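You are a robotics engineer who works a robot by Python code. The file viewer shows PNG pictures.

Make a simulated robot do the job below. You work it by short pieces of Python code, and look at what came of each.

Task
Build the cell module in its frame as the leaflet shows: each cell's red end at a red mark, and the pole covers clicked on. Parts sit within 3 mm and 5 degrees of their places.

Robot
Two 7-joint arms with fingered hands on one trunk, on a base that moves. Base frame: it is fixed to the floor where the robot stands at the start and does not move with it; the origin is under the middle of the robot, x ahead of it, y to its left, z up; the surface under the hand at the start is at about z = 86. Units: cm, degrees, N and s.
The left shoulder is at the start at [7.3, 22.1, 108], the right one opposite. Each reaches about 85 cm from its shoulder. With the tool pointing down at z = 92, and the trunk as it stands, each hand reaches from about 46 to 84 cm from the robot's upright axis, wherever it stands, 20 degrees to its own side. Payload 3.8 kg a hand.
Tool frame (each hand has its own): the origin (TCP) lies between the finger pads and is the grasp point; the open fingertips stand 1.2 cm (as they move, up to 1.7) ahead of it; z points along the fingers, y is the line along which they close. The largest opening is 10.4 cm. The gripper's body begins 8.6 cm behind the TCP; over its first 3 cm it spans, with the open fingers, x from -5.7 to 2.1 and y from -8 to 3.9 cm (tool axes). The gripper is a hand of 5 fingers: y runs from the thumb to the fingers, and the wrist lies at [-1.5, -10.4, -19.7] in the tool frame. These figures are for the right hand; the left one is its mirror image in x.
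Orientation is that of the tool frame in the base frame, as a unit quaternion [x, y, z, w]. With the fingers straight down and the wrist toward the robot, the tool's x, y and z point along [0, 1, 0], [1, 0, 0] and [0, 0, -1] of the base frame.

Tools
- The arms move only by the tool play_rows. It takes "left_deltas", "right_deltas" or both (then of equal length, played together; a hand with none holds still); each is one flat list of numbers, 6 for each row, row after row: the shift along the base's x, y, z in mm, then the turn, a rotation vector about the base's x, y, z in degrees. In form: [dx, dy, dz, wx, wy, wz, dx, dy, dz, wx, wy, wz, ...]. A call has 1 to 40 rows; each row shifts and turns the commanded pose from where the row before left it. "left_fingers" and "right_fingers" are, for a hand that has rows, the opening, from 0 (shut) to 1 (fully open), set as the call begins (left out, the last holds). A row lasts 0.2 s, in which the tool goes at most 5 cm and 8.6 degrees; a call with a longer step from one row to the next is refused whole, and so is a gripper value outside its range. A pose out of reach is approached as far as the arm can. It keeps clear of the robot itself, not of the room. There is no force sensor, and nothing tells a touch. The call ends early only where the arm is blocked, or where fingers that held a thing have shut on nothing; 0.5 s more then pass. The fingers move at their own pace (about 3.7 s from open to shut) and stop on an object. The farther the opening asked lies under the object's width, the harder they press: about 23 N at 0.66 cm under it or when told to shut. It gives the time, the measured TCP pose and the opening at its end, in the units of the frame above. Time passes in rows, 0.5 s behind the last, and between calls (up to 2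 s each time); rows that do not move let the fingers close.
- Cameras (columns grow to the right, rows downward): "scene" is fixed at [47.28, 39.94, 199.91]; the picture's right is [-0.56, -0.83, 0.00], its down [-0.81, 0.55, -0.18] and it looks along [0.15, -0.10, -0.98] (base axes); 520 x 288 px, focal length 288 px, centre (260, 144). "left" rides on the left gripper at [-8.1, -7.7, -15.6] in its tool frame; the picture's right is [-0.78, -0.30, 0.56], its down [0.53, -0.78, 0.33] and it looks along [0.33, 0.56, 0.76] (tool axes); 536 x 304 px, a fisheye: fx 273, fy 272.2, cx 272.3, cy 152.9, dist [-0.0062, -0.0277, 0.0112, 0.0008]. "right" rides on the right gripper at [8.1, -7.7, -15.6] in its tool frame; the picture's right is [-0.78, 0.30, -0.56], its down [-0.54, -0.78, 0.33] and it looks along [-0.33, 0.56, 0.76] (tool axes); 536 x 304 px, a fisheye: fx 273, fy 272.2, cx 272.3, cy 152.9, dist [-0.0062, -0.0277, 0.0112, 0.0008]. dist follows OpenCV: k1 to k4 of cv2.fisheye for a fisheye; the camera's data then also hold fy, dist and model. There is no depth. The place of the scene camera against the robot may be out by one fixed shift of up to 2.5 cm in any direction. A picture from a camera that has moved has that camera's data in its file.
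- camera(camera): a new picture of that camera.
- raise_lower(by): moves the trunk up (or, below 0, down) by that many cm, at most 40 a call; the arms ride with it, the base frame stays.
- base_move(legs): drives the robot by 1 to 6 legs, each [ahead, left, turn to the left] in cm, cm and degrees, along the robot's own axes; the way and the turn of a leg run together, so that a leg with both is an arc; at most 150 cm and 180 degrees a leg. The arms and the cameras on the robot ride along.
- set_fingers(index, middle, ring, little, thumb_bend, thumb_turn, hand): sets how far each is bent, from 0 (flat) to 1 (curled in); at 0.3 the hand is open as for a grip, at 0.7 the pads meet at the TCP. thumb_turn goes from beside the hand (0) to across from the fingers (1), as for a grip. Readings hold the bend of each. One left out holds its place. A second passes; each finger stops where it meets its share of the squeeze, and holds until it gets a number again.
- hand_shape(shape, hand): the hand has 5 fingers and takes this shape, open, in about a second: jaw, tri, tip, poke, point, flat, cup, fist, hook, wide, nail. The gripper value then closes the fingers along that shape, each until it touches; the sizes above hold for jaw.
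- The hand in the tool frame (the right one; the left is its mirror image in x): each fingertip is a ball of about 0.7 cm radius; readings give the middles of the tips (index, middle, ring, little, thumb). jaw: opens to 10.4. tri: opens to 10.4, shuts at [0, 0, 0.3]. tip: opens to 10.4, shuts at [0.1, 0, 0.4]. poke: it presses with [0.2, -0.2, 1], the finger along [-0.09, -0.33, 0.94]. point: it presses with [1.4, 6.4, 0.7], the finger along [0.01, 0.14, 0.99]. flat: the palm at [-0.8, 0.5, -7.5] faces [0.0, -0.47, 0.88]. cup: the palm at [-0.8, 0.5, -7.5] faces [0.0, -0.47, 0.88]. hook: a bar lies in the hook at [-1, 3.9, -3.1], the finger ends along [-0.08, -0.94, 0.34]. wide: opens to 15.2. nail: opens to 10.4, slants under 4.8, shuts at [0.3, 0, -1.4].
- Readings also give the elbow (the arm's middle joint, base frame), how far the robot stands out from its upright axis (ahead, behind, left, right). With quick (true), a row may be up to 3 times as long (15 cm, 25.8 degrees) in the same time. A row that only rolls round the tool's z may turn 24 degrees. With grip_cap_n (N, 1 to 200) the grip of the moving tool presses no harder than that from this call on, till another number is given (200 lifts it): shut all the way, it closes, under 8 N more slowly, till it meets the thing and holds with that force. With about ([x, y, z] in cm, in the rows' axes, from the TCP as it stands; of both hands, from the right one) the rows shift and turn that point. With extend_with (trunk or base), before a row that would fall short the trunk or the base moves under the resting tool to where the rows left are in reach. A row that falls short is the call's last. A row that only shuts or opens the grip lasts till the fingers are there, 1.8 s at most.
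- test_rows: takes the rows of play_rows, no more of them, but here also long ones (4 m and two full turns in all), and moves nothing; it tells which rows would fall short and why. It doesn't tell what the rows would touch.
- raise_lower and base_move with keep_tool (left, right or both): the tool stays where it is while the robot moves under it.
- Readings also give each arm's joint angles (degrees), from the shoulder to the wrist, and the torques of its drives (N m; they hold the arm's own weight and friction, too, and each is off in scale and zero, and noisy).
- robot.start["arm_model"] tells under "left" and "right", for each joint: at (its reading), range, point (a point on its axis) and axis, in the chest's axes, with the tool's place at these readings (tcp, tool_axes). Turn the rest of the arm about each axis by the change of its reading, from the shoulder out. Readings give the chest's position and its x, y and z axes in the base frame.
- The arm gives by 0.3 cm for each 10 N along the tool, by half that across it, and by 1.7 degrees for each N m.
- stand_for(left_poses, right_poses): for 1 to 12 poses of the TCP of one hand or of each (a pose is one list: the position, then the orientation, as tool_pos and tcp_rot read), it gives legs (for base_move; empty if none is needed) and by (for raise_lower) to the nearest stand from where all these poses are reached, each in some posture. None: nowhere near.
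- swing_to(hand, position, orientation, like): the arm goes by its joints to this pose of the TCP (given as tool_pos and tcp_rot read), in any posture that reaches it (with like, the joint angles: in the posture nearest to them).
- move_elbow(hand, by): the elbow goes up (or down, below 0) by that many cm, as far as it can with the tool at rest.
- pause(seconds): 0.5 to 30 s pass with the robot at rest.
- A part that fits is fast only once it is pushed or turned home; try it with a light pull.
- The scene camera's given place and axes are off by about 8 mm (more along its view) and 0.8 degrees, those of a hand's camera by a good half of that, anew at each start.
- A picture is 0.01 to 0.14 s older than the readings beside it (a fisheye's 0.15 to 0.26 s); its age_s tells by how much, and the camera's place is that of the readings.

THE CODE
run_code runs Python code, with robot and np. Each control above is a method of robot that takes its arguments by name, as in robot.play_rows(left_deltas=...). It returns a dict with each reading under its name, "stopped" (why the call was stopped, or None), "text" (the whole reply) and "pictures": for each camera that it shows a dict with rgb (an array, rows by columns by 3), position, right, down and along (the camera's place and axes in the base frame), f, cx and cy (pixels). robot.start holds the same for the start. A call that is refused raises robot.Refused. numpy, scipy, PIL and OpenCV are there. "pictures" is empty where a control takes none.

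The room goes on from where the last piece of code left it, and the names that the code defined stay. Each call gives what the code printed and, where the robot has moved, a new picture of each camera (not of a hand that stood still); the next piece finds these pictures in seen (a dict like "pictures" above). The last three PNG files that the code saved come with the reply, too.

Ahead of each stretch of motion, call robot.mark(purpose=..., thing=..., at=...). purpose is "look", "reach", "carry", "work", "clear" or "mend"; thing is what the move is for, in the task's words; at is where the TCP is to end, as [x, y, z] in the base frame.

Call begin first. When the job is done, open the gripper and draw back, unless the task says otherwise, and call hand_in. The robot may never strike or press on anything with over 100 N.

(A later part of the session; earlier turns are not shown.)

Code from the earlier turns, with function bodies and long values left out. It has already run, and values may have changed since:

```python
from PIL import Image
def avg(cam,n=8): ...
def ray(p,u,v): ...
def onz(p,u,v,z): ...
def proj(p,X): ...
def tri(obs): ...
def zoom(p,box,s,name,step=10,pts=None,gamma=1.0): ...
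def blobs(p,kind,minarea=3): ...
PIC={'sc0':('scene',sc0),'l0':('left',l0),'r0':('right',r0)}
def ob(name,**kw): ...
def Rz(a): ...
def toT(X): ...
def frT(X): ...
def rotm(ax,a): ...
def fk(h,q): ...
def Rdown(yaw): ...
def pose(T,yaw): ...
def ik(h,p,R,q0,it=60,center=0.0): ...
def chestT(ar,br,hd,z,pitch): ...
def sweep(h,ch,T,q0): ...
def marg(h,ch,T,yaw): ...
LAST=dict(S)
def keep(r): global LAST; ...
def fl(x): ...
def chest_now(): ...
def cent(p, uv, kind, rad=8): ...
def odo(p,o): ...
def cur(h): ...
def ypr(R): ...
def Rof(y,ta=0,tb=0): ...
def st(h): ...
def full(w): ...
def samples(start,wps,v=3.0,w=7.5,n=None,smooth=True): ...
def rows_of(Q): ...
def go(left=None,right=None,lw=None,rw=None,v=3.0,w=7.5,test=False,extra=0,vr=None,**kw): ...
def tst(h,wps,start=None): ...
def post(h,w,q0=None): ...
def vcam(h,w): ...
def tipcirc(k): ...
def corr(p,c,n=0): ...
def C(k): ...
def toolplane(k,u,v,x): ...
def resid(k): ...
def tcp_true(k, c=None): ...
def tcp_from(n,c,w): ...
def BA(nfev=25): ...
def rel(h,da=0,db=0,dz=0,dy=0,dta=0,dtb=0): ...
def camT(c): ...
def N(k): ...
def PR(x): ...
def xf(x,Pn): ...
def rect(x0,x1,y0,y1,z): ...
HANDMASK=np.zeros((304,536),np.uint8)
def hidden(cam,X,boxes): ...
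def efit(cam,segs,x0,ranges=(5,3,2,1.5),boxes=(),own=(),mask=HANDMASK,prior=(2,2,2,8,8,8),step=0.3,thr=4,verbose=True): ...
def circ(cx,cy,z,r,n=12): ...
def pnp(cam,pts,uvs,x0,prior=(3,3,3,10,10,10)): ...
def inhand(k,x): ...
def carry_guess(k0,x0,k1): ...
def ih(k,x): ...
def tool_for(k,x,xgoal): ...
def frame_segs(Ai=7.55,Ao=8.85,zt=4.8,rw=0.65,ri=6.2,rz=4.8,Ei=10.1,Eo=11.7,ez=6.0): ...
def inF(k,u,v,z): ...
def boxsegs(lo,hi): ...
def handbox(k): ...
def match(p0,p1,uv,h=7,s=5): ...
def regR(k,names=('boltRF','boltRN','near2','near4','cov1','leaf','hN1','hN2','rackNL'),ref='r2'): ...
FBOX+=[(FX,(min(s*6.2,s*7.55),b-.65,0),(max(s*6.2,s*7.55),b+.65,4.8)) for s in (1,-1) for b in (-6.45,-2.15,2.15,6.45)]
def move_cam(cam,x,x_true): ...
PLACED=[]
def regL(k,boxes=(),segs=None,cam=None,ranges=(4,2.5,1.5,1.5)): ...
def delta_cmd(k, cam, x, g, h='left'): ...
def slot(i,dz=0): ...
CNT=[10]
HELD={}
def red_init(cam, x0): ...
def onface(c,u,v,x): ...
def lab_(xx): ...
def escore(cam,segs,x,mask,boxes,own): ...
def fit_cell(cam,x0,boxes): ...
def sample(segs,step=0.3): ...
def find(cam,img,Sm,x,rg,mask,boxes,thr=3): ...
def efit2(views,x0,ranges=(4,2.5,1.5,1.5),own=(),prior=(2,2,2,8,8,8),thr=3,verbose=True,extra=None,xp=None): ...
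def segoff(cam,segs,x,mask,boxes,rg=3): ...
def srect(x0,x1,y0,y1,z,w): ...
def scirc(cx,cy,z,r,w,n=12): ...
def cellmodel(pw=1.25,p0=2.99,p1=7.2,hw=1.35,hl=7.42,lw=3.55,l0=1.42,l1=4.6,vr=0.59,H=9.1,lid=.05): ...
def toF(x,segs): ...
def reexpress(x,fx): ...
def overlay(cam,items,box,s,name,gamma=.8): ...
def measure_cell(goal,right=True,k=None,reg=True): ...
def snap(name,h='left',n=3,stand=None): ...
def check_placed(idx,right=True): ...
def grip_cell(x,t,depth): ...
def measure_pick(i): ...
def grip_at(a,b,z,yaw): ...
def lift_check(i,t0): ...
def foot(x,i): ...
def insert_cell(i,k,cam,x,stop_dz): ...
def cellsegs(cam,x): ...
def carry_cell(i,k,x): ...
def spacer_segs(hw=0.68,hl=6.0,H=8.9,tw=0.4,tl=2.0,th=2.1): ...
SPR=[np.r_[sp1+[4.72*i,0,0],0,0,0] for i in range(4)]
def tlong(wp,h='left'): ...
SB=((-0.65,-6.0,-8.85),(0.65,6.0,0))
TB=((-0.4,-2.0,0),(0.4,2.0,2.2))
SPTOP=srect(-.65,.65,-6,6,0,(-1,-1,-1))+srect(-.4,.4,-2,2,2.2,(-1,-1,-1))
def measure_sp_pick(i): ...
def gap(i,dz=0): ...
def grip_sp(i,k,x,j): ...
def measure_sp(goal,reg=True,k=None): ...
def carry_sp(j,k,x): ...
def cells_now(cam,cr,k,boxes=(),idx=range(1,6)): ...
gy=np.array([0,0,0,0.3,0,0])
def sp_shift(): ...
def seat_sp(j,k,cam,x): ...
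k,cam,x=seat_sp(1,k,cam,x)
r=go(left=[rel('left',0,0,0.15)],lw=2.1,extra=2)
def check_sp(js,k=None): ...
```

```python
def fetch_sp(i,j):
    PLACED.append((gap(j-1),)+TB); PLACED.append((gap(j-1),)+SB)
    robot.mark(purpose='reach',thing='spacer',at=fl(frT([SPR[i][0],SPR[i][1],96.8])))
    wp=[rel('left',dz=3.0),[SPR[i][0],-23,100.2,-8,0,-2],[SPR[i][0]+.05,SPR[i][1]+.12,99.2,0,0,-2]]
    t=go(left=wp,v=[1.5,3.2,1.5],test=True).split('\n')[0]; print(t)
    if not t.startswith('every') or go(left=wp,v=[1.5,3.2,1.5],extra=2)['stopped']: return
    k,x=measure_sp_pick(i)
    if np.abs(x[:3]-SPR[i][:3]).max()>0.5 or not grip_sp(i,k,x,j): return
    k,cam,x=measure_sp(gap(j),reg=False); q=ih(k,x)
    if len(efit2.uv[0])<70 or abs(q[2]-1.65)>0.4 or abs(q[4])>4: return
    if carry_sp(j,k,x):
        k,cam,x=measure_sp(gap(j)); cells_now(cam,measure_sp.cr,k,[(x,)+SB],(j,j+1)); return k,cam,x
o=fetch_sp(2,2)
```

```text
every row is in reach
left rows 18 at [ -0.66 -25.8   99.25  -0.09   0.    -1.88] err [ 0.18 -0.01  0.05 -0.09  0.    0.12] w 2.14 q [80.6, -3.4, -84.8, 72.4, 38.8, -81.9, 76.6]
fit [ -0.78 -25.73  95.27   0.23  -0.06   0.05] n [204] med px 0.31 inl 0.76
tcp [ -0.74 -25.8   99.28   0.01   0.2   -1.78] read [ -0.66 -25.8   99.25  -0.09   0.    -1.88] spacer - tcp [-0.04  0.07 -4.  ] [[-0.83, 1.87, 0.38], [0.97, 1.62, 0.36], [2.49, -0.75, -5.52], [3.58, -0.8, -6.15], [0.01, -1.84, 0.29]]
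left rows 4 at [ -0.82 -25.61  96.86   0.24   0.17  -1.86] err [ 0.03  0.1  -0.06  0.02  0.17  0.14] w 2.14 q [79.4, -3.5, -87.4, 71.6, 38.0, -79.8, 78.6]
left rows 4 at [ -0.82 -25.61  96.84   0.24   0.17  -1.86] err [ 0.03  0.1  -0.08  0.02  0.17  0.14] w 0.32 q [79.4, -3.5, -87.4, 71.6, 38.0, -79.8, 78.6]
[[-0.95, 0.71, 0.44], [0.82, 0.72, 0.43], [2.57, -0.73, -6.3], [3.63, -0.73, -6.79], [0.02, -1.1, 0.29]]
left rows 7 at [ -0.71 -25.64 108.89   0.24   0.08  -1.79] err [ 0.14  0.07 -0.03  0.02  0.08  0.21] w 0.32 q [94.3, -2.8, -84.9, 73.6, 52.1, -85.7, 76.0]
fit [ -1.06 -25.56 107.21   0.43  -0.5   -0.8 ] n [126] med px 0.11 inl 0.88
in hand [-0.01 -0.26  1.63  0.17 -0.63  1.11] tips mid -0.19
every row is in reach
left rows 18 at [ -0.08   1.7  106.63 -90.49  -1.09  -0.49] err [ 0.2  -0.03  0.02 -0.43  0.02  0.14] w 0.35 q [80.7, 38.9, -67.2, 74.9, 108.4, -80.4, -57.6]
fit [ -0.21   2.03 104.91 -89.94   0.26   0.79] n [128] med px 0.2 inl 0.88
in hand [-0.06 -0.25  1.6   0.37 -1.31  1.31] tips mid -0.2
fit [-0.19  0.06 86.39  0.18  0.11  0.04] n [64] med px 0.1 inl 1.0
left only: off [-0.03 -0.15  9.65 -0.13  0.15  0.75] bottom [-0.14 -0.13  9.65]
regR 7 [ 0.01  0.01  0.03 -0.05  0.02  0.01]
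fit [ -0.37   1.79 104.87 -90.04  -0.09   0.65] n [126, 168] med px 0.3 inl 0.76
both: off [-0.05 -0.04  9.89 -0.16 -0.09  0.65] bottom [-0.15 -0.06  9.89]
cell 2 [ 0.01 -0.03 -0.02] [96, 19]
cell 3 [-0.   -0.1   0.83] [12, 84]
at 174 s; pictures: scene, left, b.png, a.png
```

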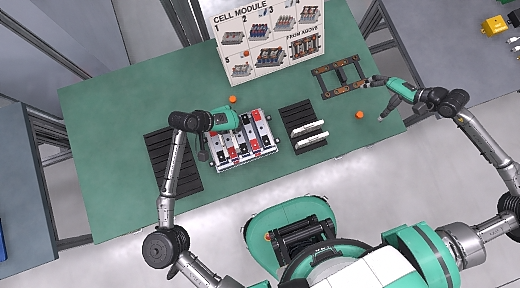

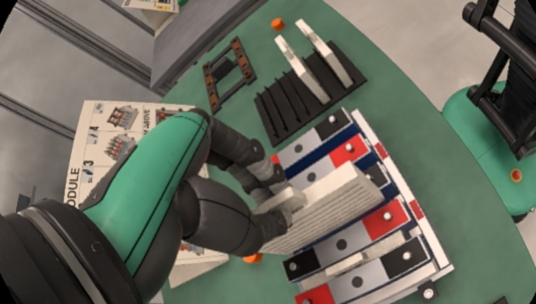

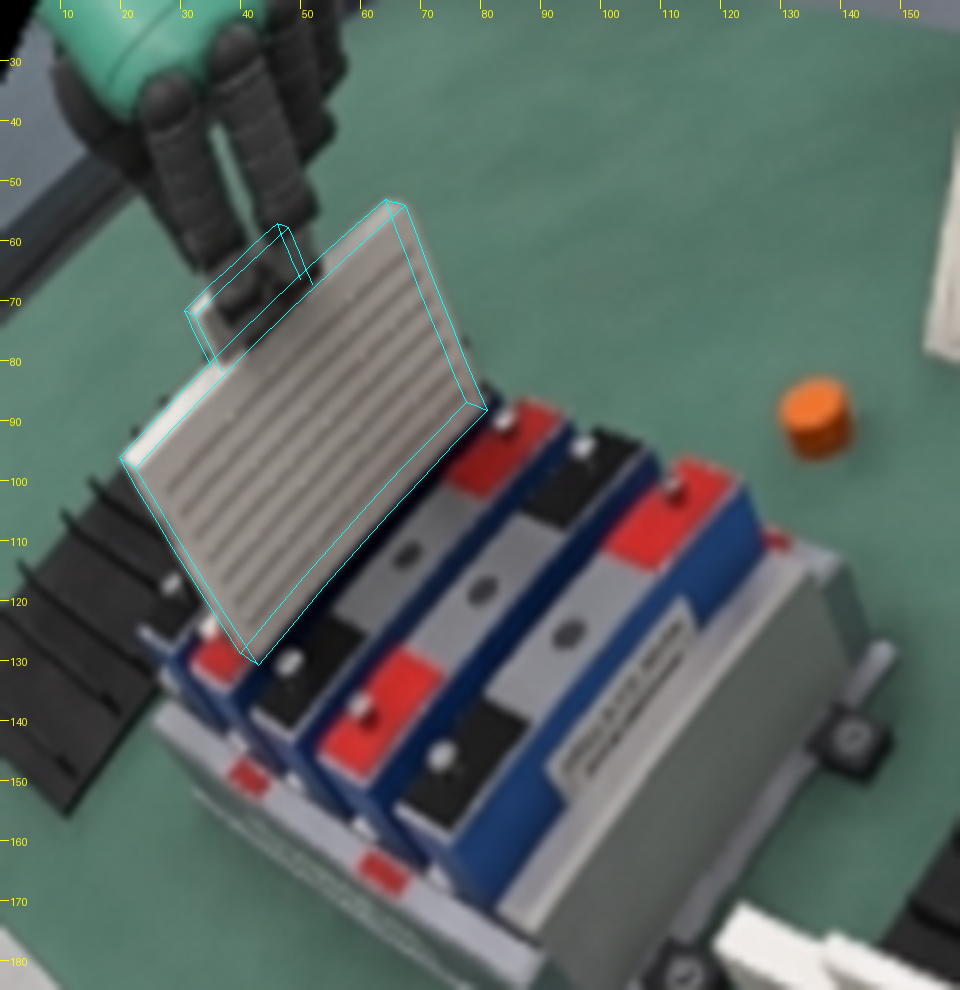

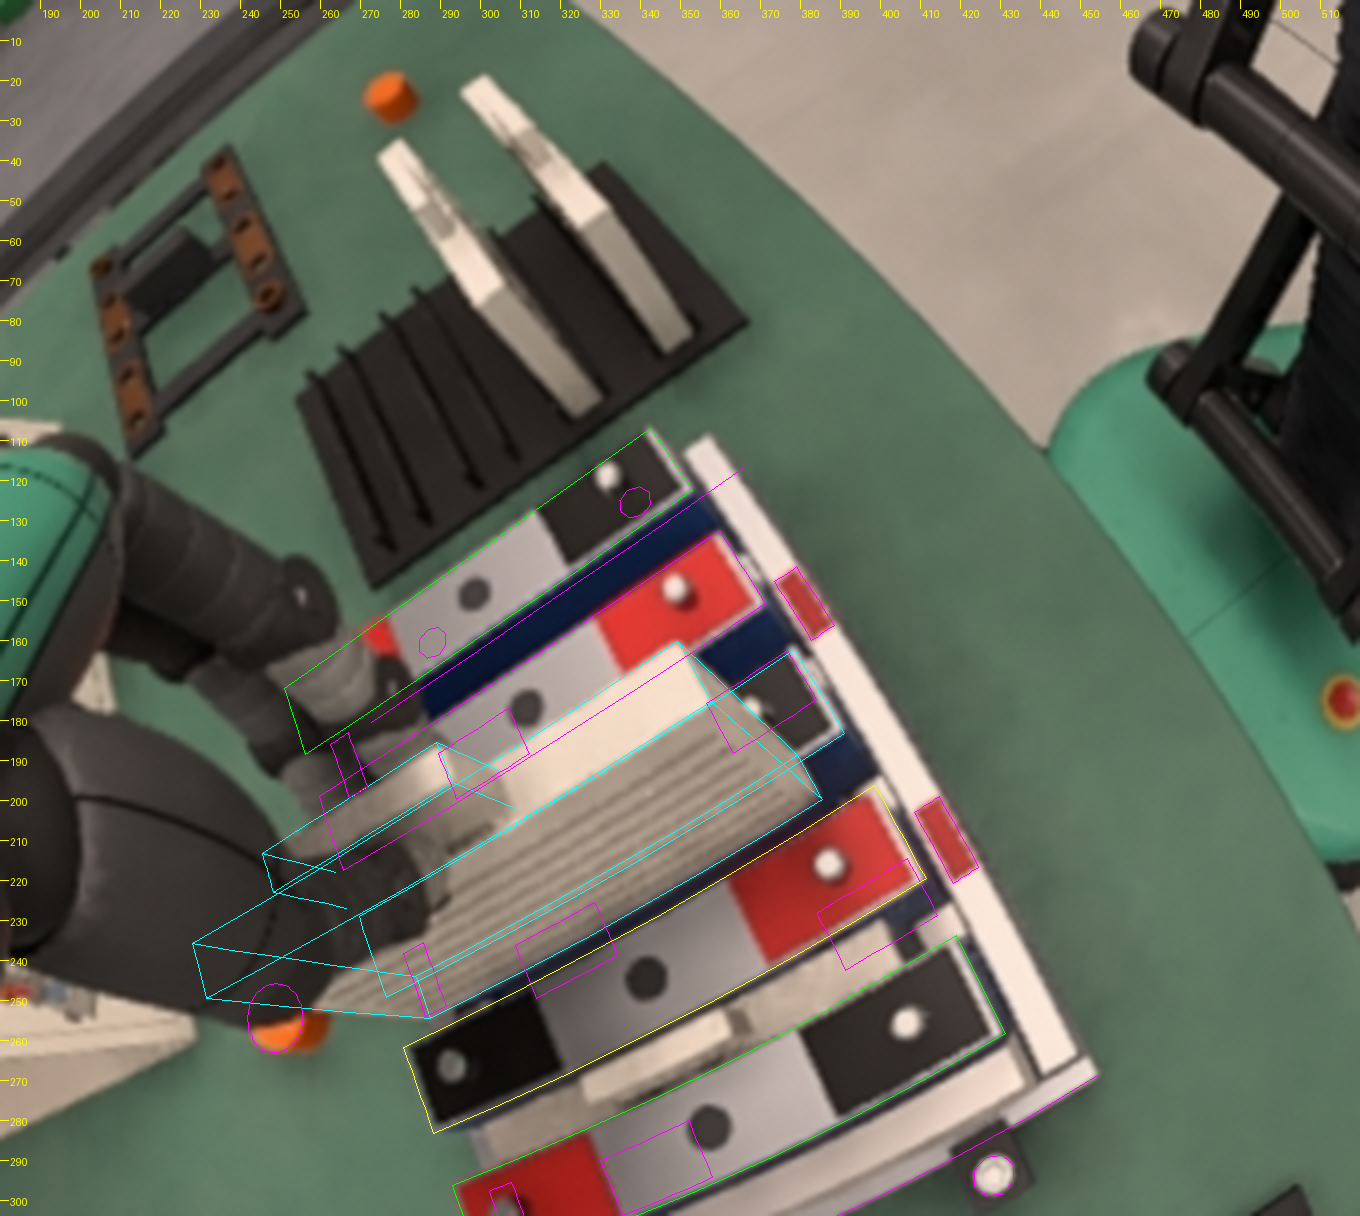

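```python
def put_sp(j,k,cam,x,db=0.0):
    off=np.array([-0.03,db,0,0.15,0,0]); t0=LAST['left_joint torques'][0]
    gs=[delta_cmd(k,cam,x,gap(j,z)+off) for z in (9.4,8.1,5.5)]
    r=go(left=gs[:2],v=0.55,w=1); print(t0,r['left_joint torques'])
    if sp_shift()>2.5 or r['left_joint torques'][0]<t0-2.5: return measure_sp(gap(j))
    r=go(left=gs[2:],v=1.1,extra=1); t0=r['left_joint torques'][0]; print(r['left_joint torques'])
    k,cam,x=measure_sp(gap(j)); x[1]=gap(j)[1]+db; x[3]=gap(j)[3]; x[4]=0; x[5]*=0.6
    g2=delta_cmd(k,cam,x,gap(j,3.9)+off); g3=delta_cmd(k,cam,x,gap(j,0.15)+off)
    r=go(left=[g2],v=0.6,w=1); print(r['left_joint torques'])
    if sp_shift()>2.5 or r['left_joint torques'][0]<t0-2.8: return measure_sp(gap(j))
    r=go(left=[g3],v=1.1); print(r['left_joint torques'])
    if sp_shift()>4: return measure_sp(gap(j))
    robot.mark(purpose='clear',thing='spacer',at=fl(frT(rel('left',dz=3)[:3])))
    r=go(left=[rel('left',0,0,0.1)],lw=2.1,extra=2)
    return check_sp(list(range(1,j+1)))
k,cam,x=o; x[2]-=0.1
o=put_sp(2,k,cam,x,-0.05)
```

```text
left rows 5 at [ -0.25   1.73 104.88 -90.03  -0.84  -1.5 ] err [ 0.02  0.02 -0.04 -0.28  0.17 -0.22] w 0.35 q [79.4, 40.0, -68.7, 76.6, 107.9, -77.4, -58.3]
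20.06 [18.93, 2.66, 8.79, 3.2, 0.59, 0.52, 0.12]
shift px 0.55
left rows 5 at [ -0.39   1.74 102.18 -90.03  -0.84  -1.5 ] err [-0.12  0.02 -0.14 -0.28  0.17 -0.22] w 0.35 q [76.7, 40.0, -69.0, 76.4, 106.8, -75.4, -59.8]
[18.79, 2.65, 8.83, 3.09, 0.62, 0.39, 0.08]
fit [ -0.67   2.06 100.75 -89.07  -0.28  -2.69] n [62] med px 0.39 inl 0.63
in hand [-0.37 -0.26  1.44  0.93  1.22  0.6 ] tips mid -0.2
fit [-0.28  0.01 86.36  0.12  0.19  0.03] n [58] med px 0.09 inl 0.98
left only: off [-0.39 -0.05  5.52  0.82 -0.47 -2.72] bottom [ 0.03 -0.12  5.53]
regR 7 [-0.    0.01  0.03 -0.04  0.02  0.  ]
fit [ -0.78   1.6  100.53 -91.82  -4.98  -1.71] n [87, 95] med px 0.46 inl 0.6
both: off [-0.46 -0.23  5.55 -1.94 -4.98 -1.71] bottom [-0.2  -1.    5.59]
left rows 4 at [  0.01   1.64 101.01 -89.56  -1.12  -0.27] err [-0.17 -0.08  0.34  0.03 -0.11 -0.01] w 0.38 q [75.8, 38.4, -69.1, 73.3, 107.0, -75.5, -61.0]
[16.72, 2.64, 6.96, 2.35, -0.13, 0.89, -0.04]
shift px 0.85
left rows 5 at [  0.25   1.77  96.91 -89.45  -1.12  -0.27] err [ 0.07  0.06 -0.01  0.15 -0.11 -0.01] w 0.44 q [72.8, 37.9, -70.8, 71.6, 106.6, -72.0, -64.2]
[18.07, 2.61, 8.05, 3.38, 0.36, 0.26, 0.1]
shift px 5.06
fit [ -0.53   1.86  95.78 -90.39   1.    -2.2 ] n [62] med px 0.3 inl 0.77
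in hand [-0.73 -0.24  1.16 -0.93  1.85  2.13] tips mid -0.16
fit [-0.2  -0.27 86.33  0.1   0.06  0.03] n [47] med px 0.09 inl 0.96
left only: off [-0.33 -0.01  0.57 -0.49  0.94 -2.22] bottom [0.01 0.14 0.58]
regR 7 [ 0.01  0.05 -0.02 -0.01  0.01 -0.01]
fit [ -0.67   1.89  95.68 -89.87   0.97  -2.94] n [62, 43] med px 0.29 inl 0.87
both: off [-0.35  0.06  0.7   0.01  0.97 -2.94] bottom [0.11 0.21 0.71]
at 179 s; pictures: scene, left, b.png, a.png
```

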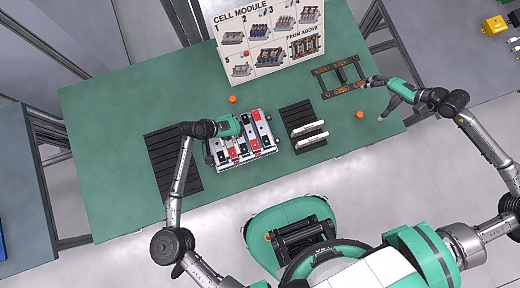

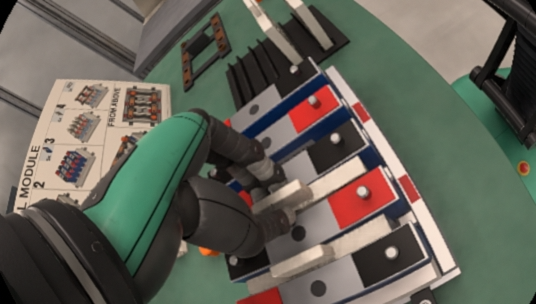

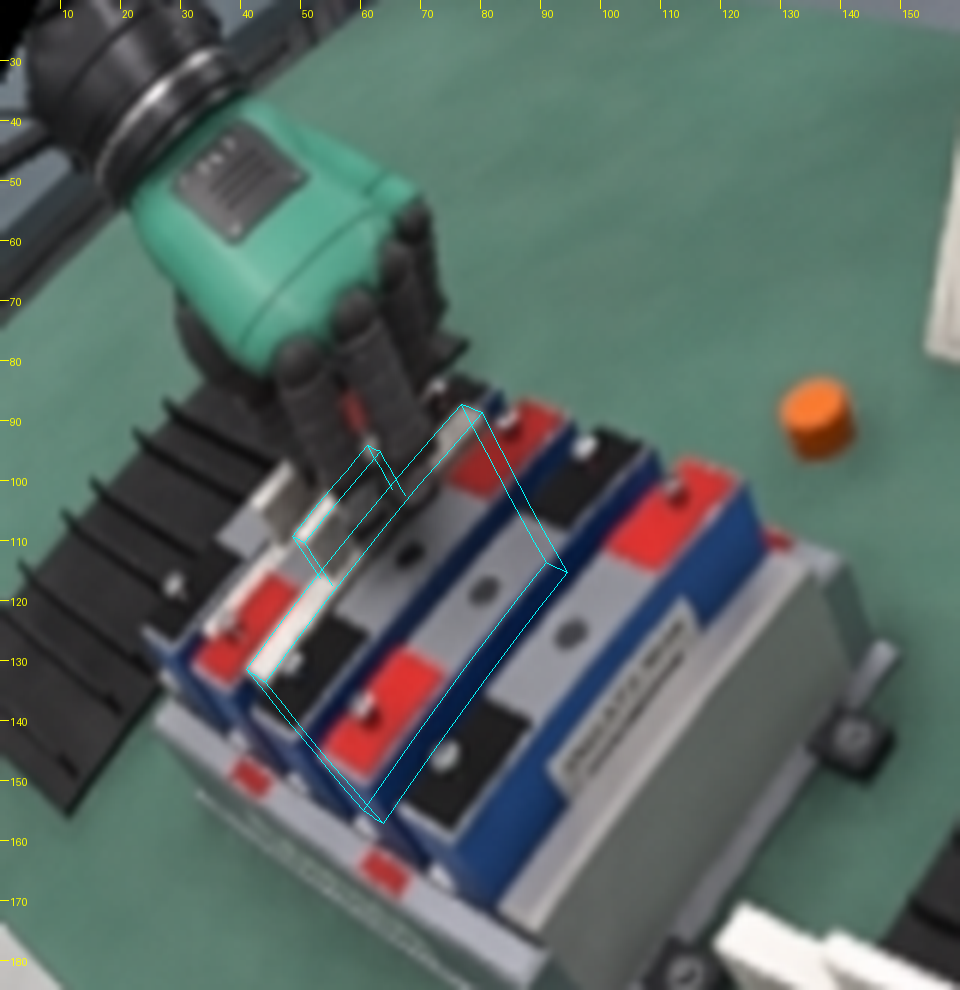

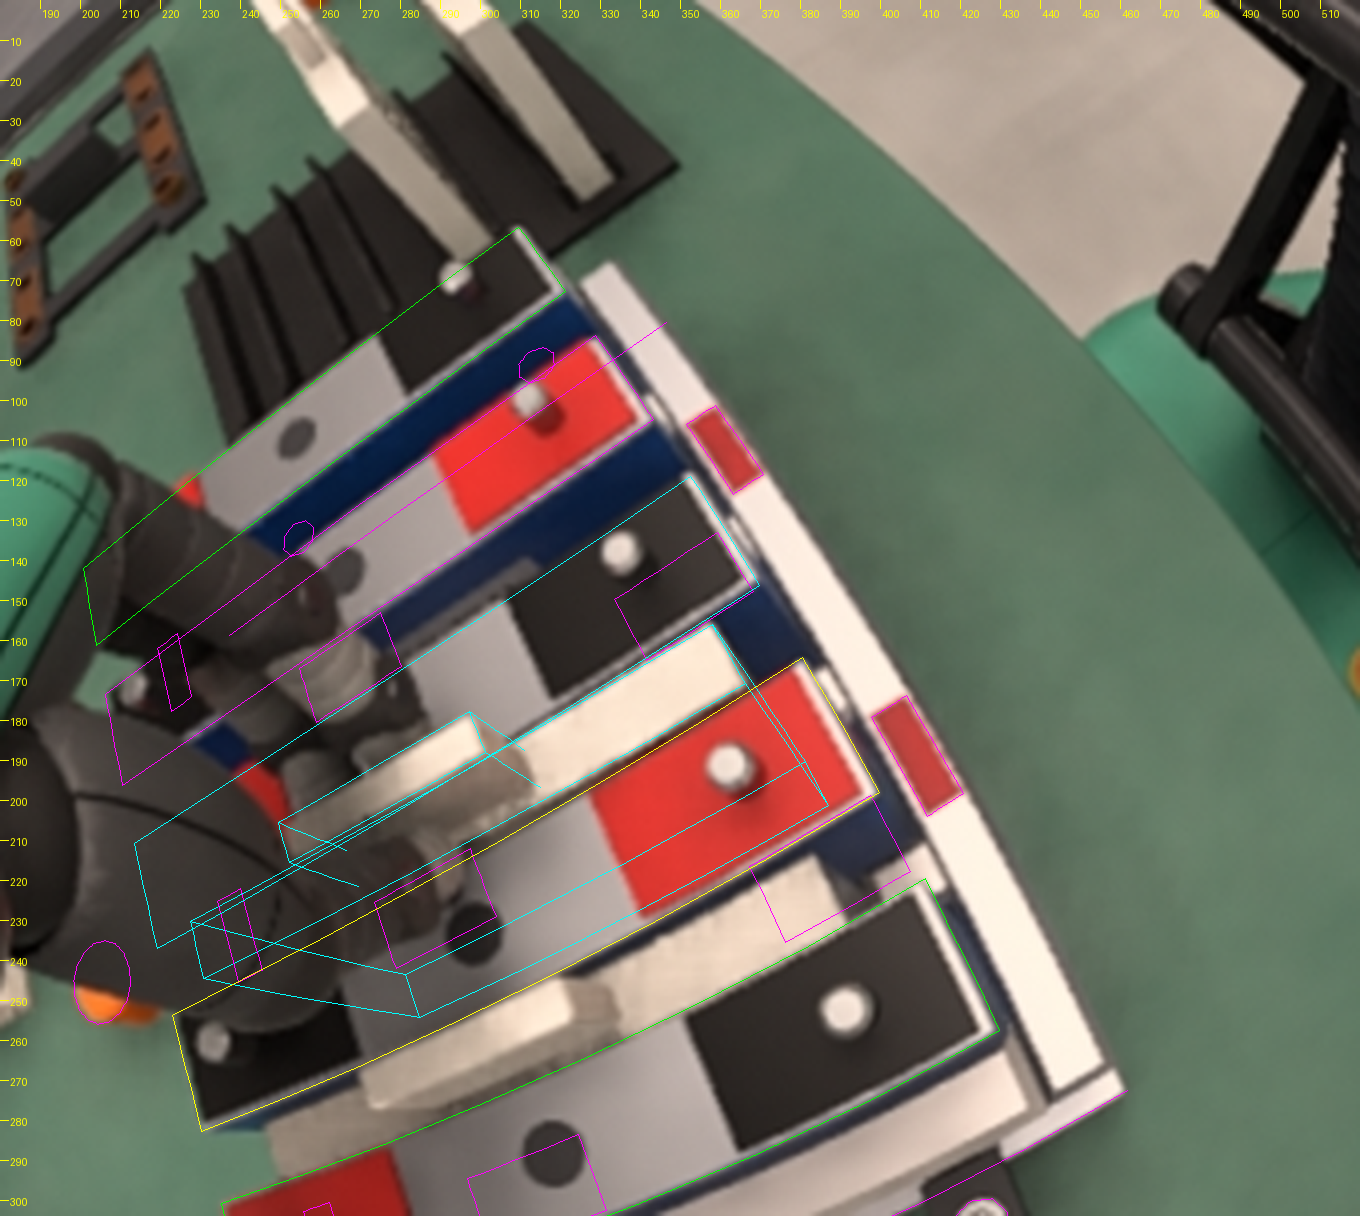

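```python
robot.mark(purpose='clear',thing='spacer',at=fl(frT(rel('left',dz=3)[:3])))
r=go(left=[rel('left',0.05,0,0)],lw=2.1,extra=2)
o=check_sp([1,2])
ims=[]
for q in range(CNT[0]-6,CNT[0]):
    zoom(PIC['l%d'%q][1],(250,140,410,270),3,'c.png',gamma=1); ims.append(np.array(Image.open('c.png'))); print(PIC['l%d'%q][1]['tips'][[0,1,4]].ravel())
Image.fromarray(np.vstack([np.hstack(ims[:3]),np.hstack(ims[3:])])).save('c.png')
```

```text
left rows 4 at [  0.32   1.76  97.02 -89.45  -1.01  -0.25] err [0.08 0.04 0.1  0.15 0.01 0.  ] w 2.18 q [72.9, 37.8, -70.8, 71.6, 106.5, -72.1, -64.0]
fit [-0.11  0.02 86.35  0.1   0.22  0.03] n [46] med px 0.08 inl 1.0
regR 7 [-0.01  0.04  0.01 -0.01  0.   -0.01]
spacer 1 [ 0.    0.14 -0.02  0.06 -0.21  0.84]
spacer 2 [-0.16  0.06 -0.04 -0.33 -0.18 -0.04]
[-0.95  0.71  0.44  0.82  0.72  0.43 -0.12 -1.12  0.25]
[-0.95  0.71  0.44  0.82  0.72  0.43 -0.12 -1.12  0.25]
[-0.95  0.71  0.44  0.82  0.72  0.43 -0.12 -1.12  0.25]
[-0.95  0.71  0.44  0.82  0.72  0.43 -0.12 -1.12  0.25]
[-0.95  0.71  0.44  0.8   0.82  0.39 -0.3  -1.09  0.31]
[-0.95  0.71  0.44  0.8   0.82  0.39 -0.3  -1.09  0.31]
at 181 s; pictures: scene, left, a.png, b.png, c.png
```

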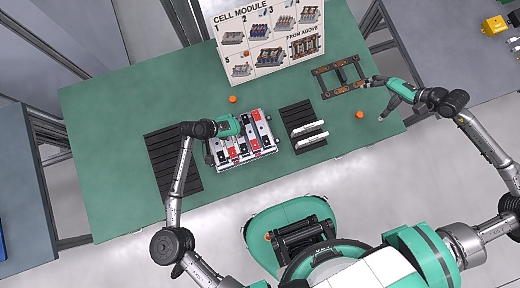

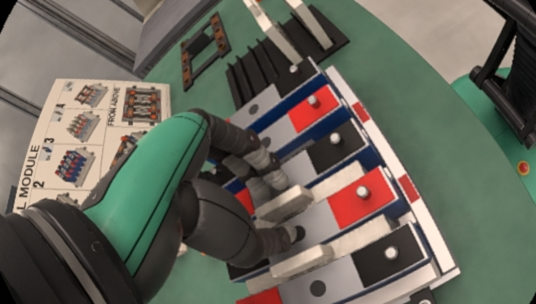

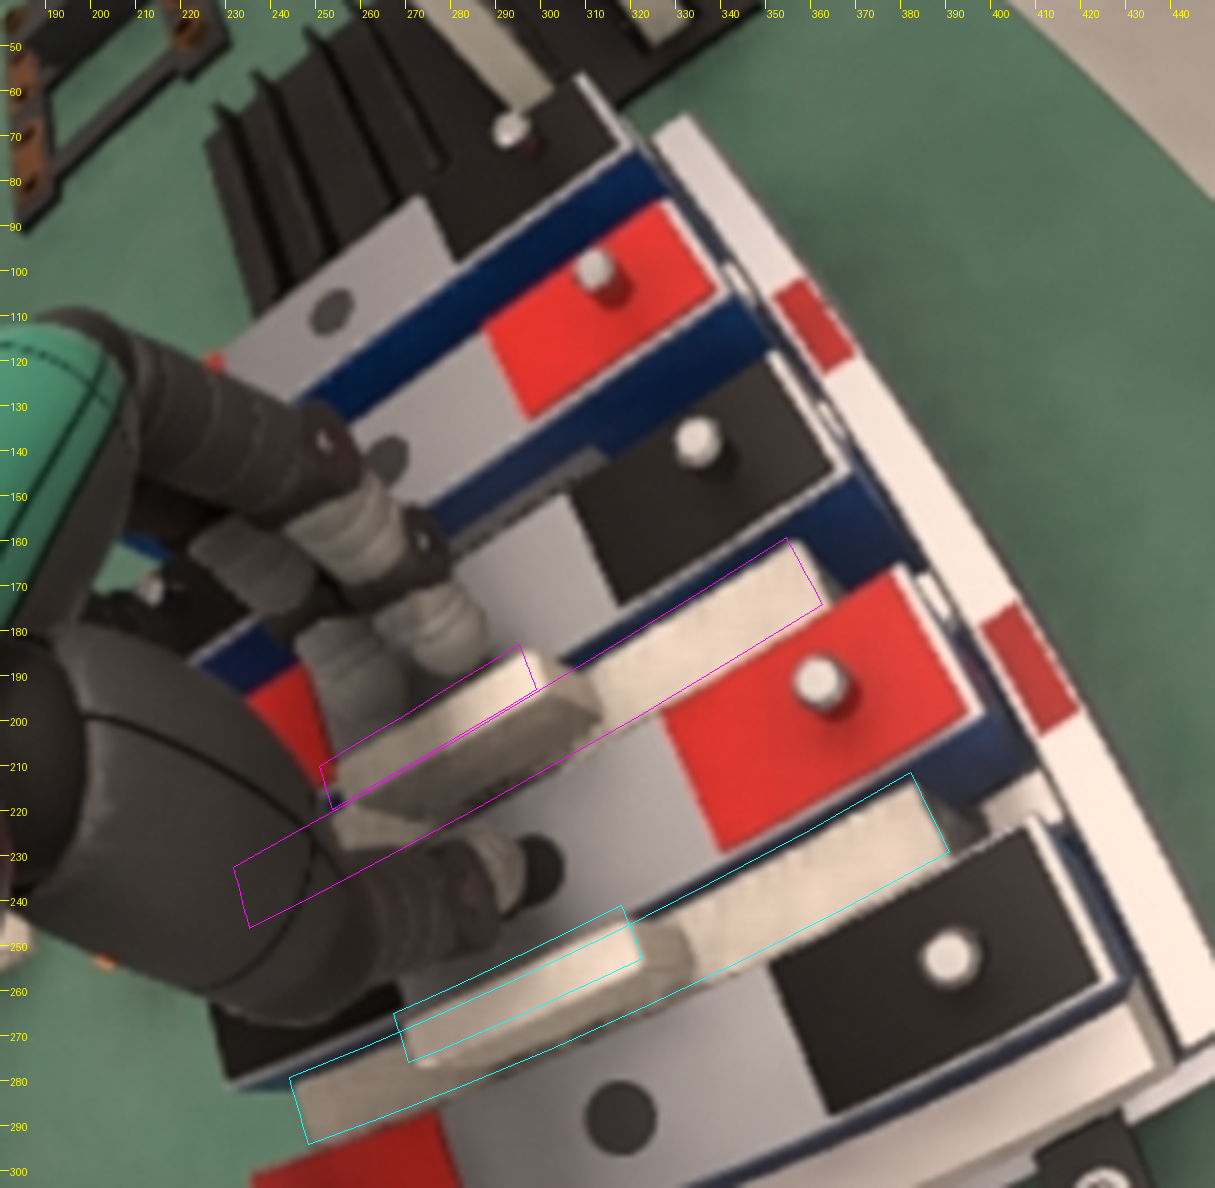

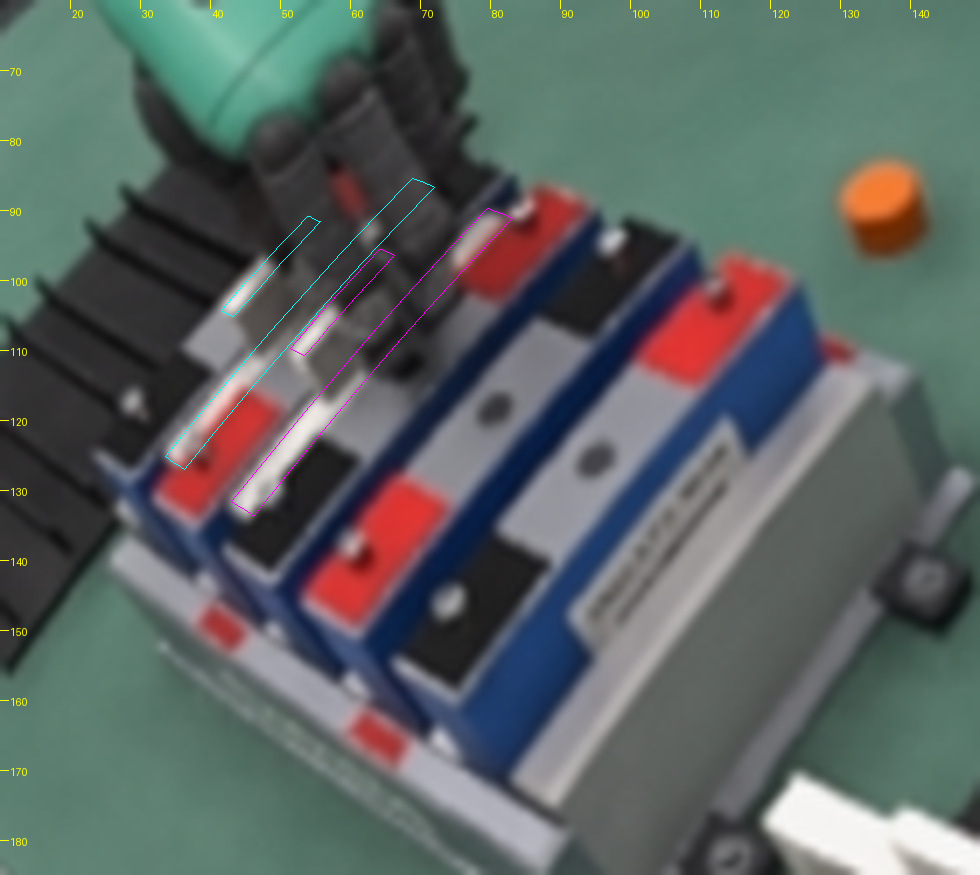

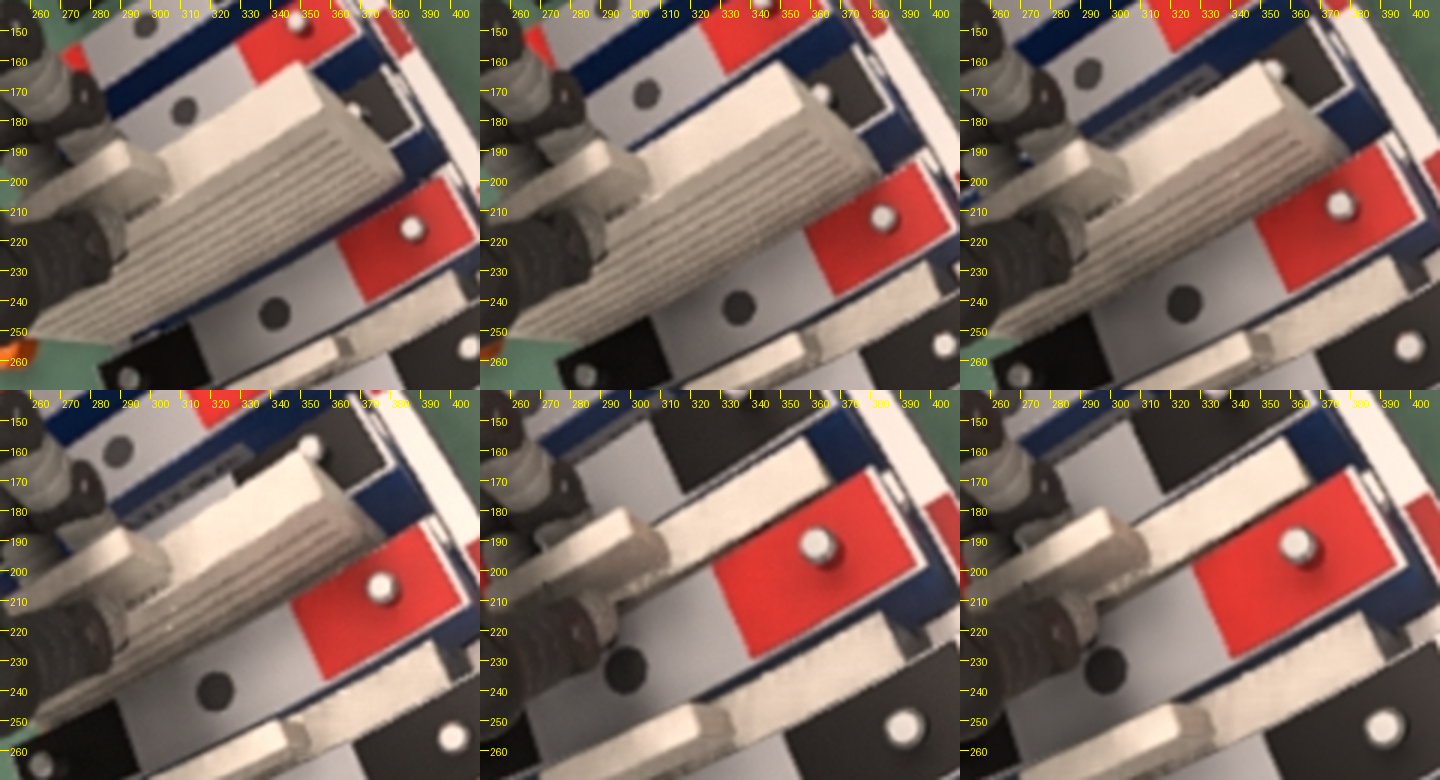

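```python
def put_sp(j,k,cam,x,db=0.0):
    off=np.array([-0.02,db,0,0.15,0,0]); t0=LAST['left_joint torques'][0]
    gs=[delta_cmd(k,cam,x,gap(j,z)+off) for z in (9.4,8.1,5.3,3.9,0.15)]
    r=go(left=gs[:2],v=0.55,w=1); print(t0,r['left_joint torques'])
    if sp_shift()>2.5 or r['left_joint torques'][0]<t0-2.5: return measure_sp(gap(j))
    t0=r['left_joint torques'][0]
    r=go(left=gs[2:4],v=[1.1,0.7]); print(r['left_joint torques'])
    if sp_shift()>2.5 or r['left_joint torques'][0]<t0-2.8: return measure_sp(gap(j))
    r=go(left=gs[4:],v=1.1); print(r['left_joint torques'])
    if sp_shift()>4: return measure_sp(gap(j))
    robot.mark(purpose='clear',thing='spacer',at=fl(frT(rel('left',dz=3)[:3])))
    r=go(left=[rel('left',0,0,0.1)],lw=2.1,extra=2)
    return check_sp(list(range(1,j+1)))
o=fetch_sp(1,3)
```

```text
every row is in reach
left rows 18 at [ -5.64 -25.62  99.27  -0.18   0.27  -2.09] err [-0.02  0.18  0.07 -0.18  0.27 -0.09] w 2.28 q [79.7, -0.5, -86.1, 84.5, 37.5, -88.2, 83.3]
fit [ -5.79 -25.72  95.28   0.24  -0.05   0.1 ] n [214] med px 0.38 inl 0.77
tcp [ -5.7  -25.69  99.26  -0.1    0.16  -2.08] read [ -5.64 -25.62  99.27  -0.18   0.27  -2.09] spacer - tcp [-0.09 -0.03 -3.98] [[-0.89, 1.69, 0.38], [0.79, 1.75, 0.4], [2.51, -0.73, -5.54], [3.69, -0.81, -6.17], [0.0, -1.97, 0.32]]
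left rows 4 at [ -5.61 -25.75  97.     0.33   0.19  -2.02] err [ 0.06  0.08  0.06 -0.02  0.19 -0.02] w 2.28 q [77.6, -0.7, -87.6, 83.5, 35.4, -86.7, 84.5]
left rows 4 at [ -5.63 -25.8   96.97   0.33   0.19  -2.02] err [ 0.05  0.02  0.03 -0.02  0.19 -0.02] w 0.44 q [77.6, -0.7, -87.6, 83.4, 35.4, -86.7, 84.6]
[[-0.9, 0.7, 0.43], [0.85, 0.66, 0.42], [2.51, -0.66, -6.31], [3.58, -0.83, -6.75], [0.01, -1.06, 0.33]]
left rows 7 at [ -5.64 -25.84 108.98   0.33   0.19  -2.02] err [ 0.04 -0.01  0.04 -0.02  0.19 -0.02] w 0.41 q [87.3, -1.7, -77.9, 85.0, 43.8, -96.2, 78.9]
fit [ -5.98 -25.84 107.23  -0.05  -0.24   0.35] n [141] med px 0.21 inl 0.86
in hand [ 0.03 -0.28  1.69 -0.43 -0.37  2.45] tips mid -0.16
every row is in reach
left rows 18 at [ -0.41  -2.54 106.86 -89.45  -2.71  -0.49] err [-0.11  0.02  0.18 -0.   -0.26 -0.09] w 0.3 q [76.2, 33.5, -60.5, 75.8, 102.1, -80.4, -52.3]
fit [ -0.2   -2.35 105.03 -89.84   0.58  -1.78] n [140] med px 0.2 inl 0.86
in hand [ 0.05 -0.33  1.67 -0.53  1.29  3.28] tips mid -0.15
fit [-0.18 -0.15 86.45  0.21 -0.01  0.03] n [50] med px 0.1 inl 0.98
left only: off [-0.03 -0.05  9.71 -0.05  0.59 -1.81] bottom [0.25 0.04 9.71]
regR 6 [ 0.01  0.01  0.03 -0.05  0.02  0.02]
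fit [ -0.37  -2.46 104.83 -90.     0.5   -1.95] n [136, 158] med px 0.3 inl 0.85
both: off [-0.05  0.01  9.85 -0.12  0.5  -1.95] bottom [0.25 0.08 9.86]
cell 3 [-0.02 -0.17  0.29] [90, 20]
cell 4 [0.06 0.05 1.26] [20, 76]
at 193 s; pictures: scene, left, b.png, a.png
```

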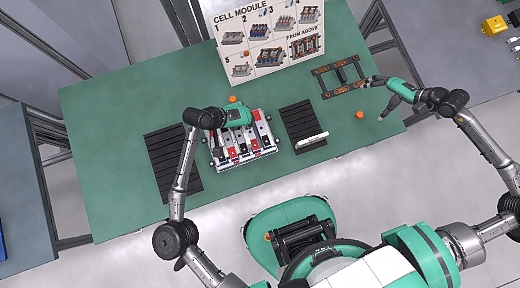

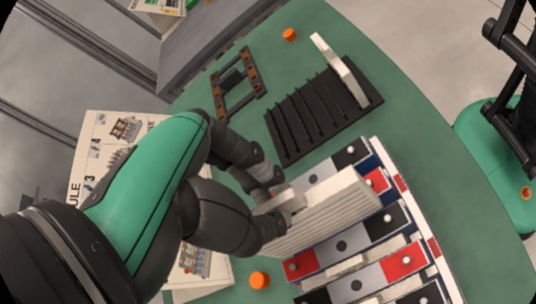

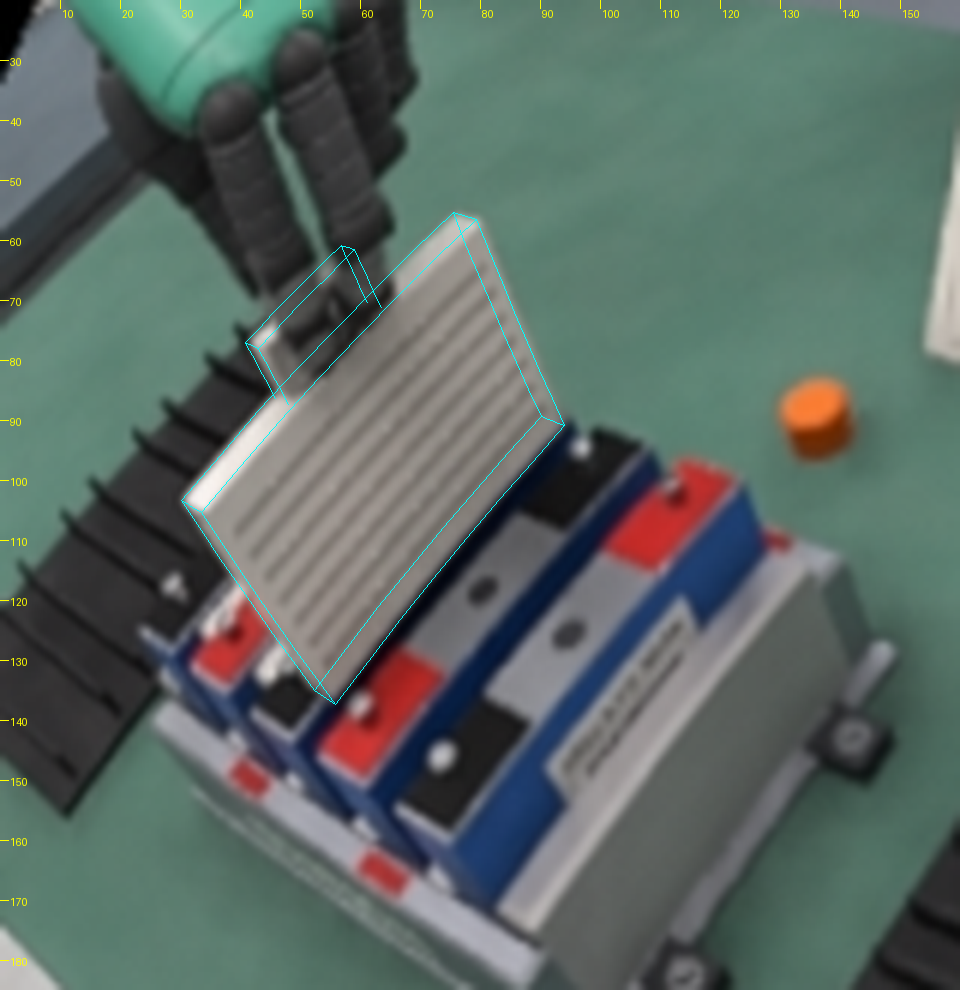

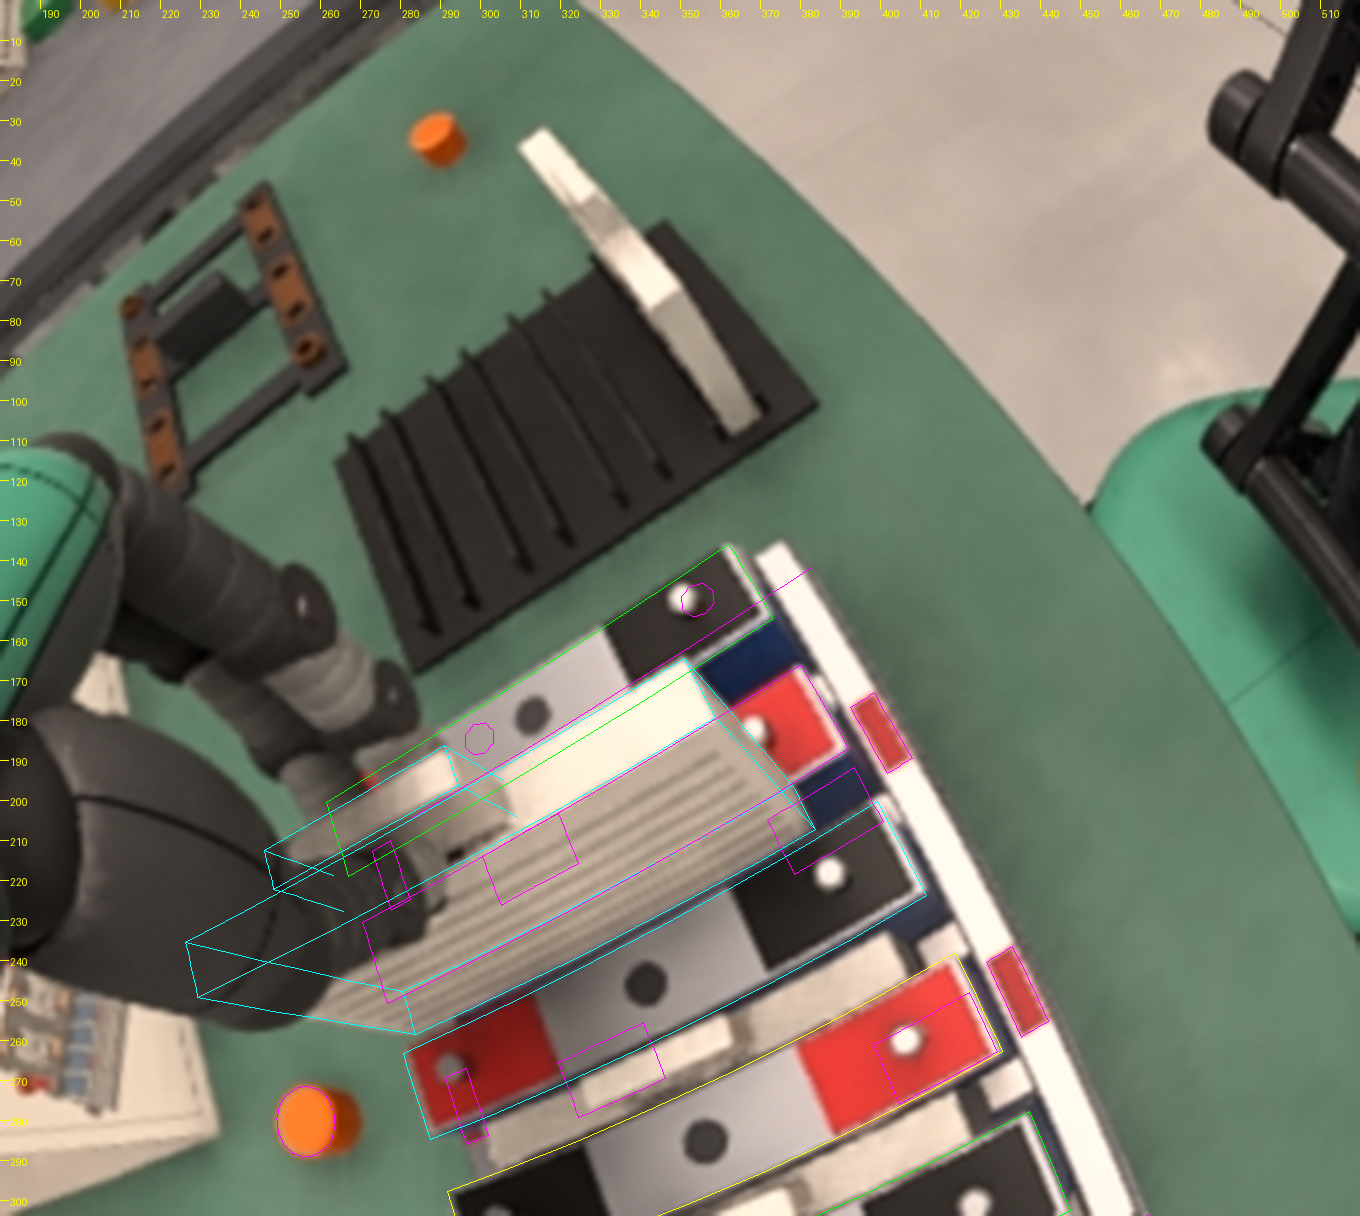

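```python
k,cam,x=o; x[2]-=0.05
o=put_sp(3,k,cam,x,-0.07)
```

```text
left rows 6 at [ -0.22  -2.49 105.03 -89.22  -2.88   1.57] err [-0.01  0.12  0.05 -0.08  0.07  0.03] w 0.3 q [75.0, 32.4, -60.7, 73.1, 102.5, -80.8, -53.6]
19.7 [19.27, 2.2, 8.41, 3.74, 0.65, 0.32, 0.06]
shift px 0.33
left rows 6 at [ -0.28  -2.52 100.67 -89.22  -2.88   1.57] err [-0.07  0.1  -0.11 -0.08  0.07  0.03] w 0.3 q [71.8, 32.4, -62.8, 72.3, 101.9, -77.0, -56.6]
[20.46, 1.82, 8.18, 3.94, 0.6, 0.36, 0.08]
shift px 0.53
left rows 5 at [ -0.12  -2.52  97.   -89.45  -2.86   1.46] err [ 0.09  0.1  -0.03 -0.31  0.09 -0.08] w 0.3 q [68.3, 31.8, -63.2, 71.0, 100.6, -74.5, -59.4]
[19.91, 2.84, 8.17, 4.85, 0.57, 0.3, 0.14]
shift px 0.64
left rows 4 at [ -0.16  -2.4   97.   -89.22  -2.77   1.58] err [ 0.05  0.22 -0.13 -0.08  0.18  0.05] w 2.0 q [68.4, 31.9, -63.1, 70.9, 100.6, -74.6, -59.5]
fit [-0.18 -0.24 86.23  0.14 -0.02  0.07] n [47] med px 0.1 inl 1.0
regR 6 [ 0.01  0.01  0.03 -0.04  0.01  0.01]
spacer 1 [ 0.05  0.16  0.02  0.17 -0.01  0.48]
spacer 2 [-0.11  0.05 -0.03 -0.53 -0.4   0.25]
spacer 3 [-0.02 -0.13 -0.04 -0.39  0.03  0.05]
at 200 s; pictures: scene, left, a.png, b.png
```

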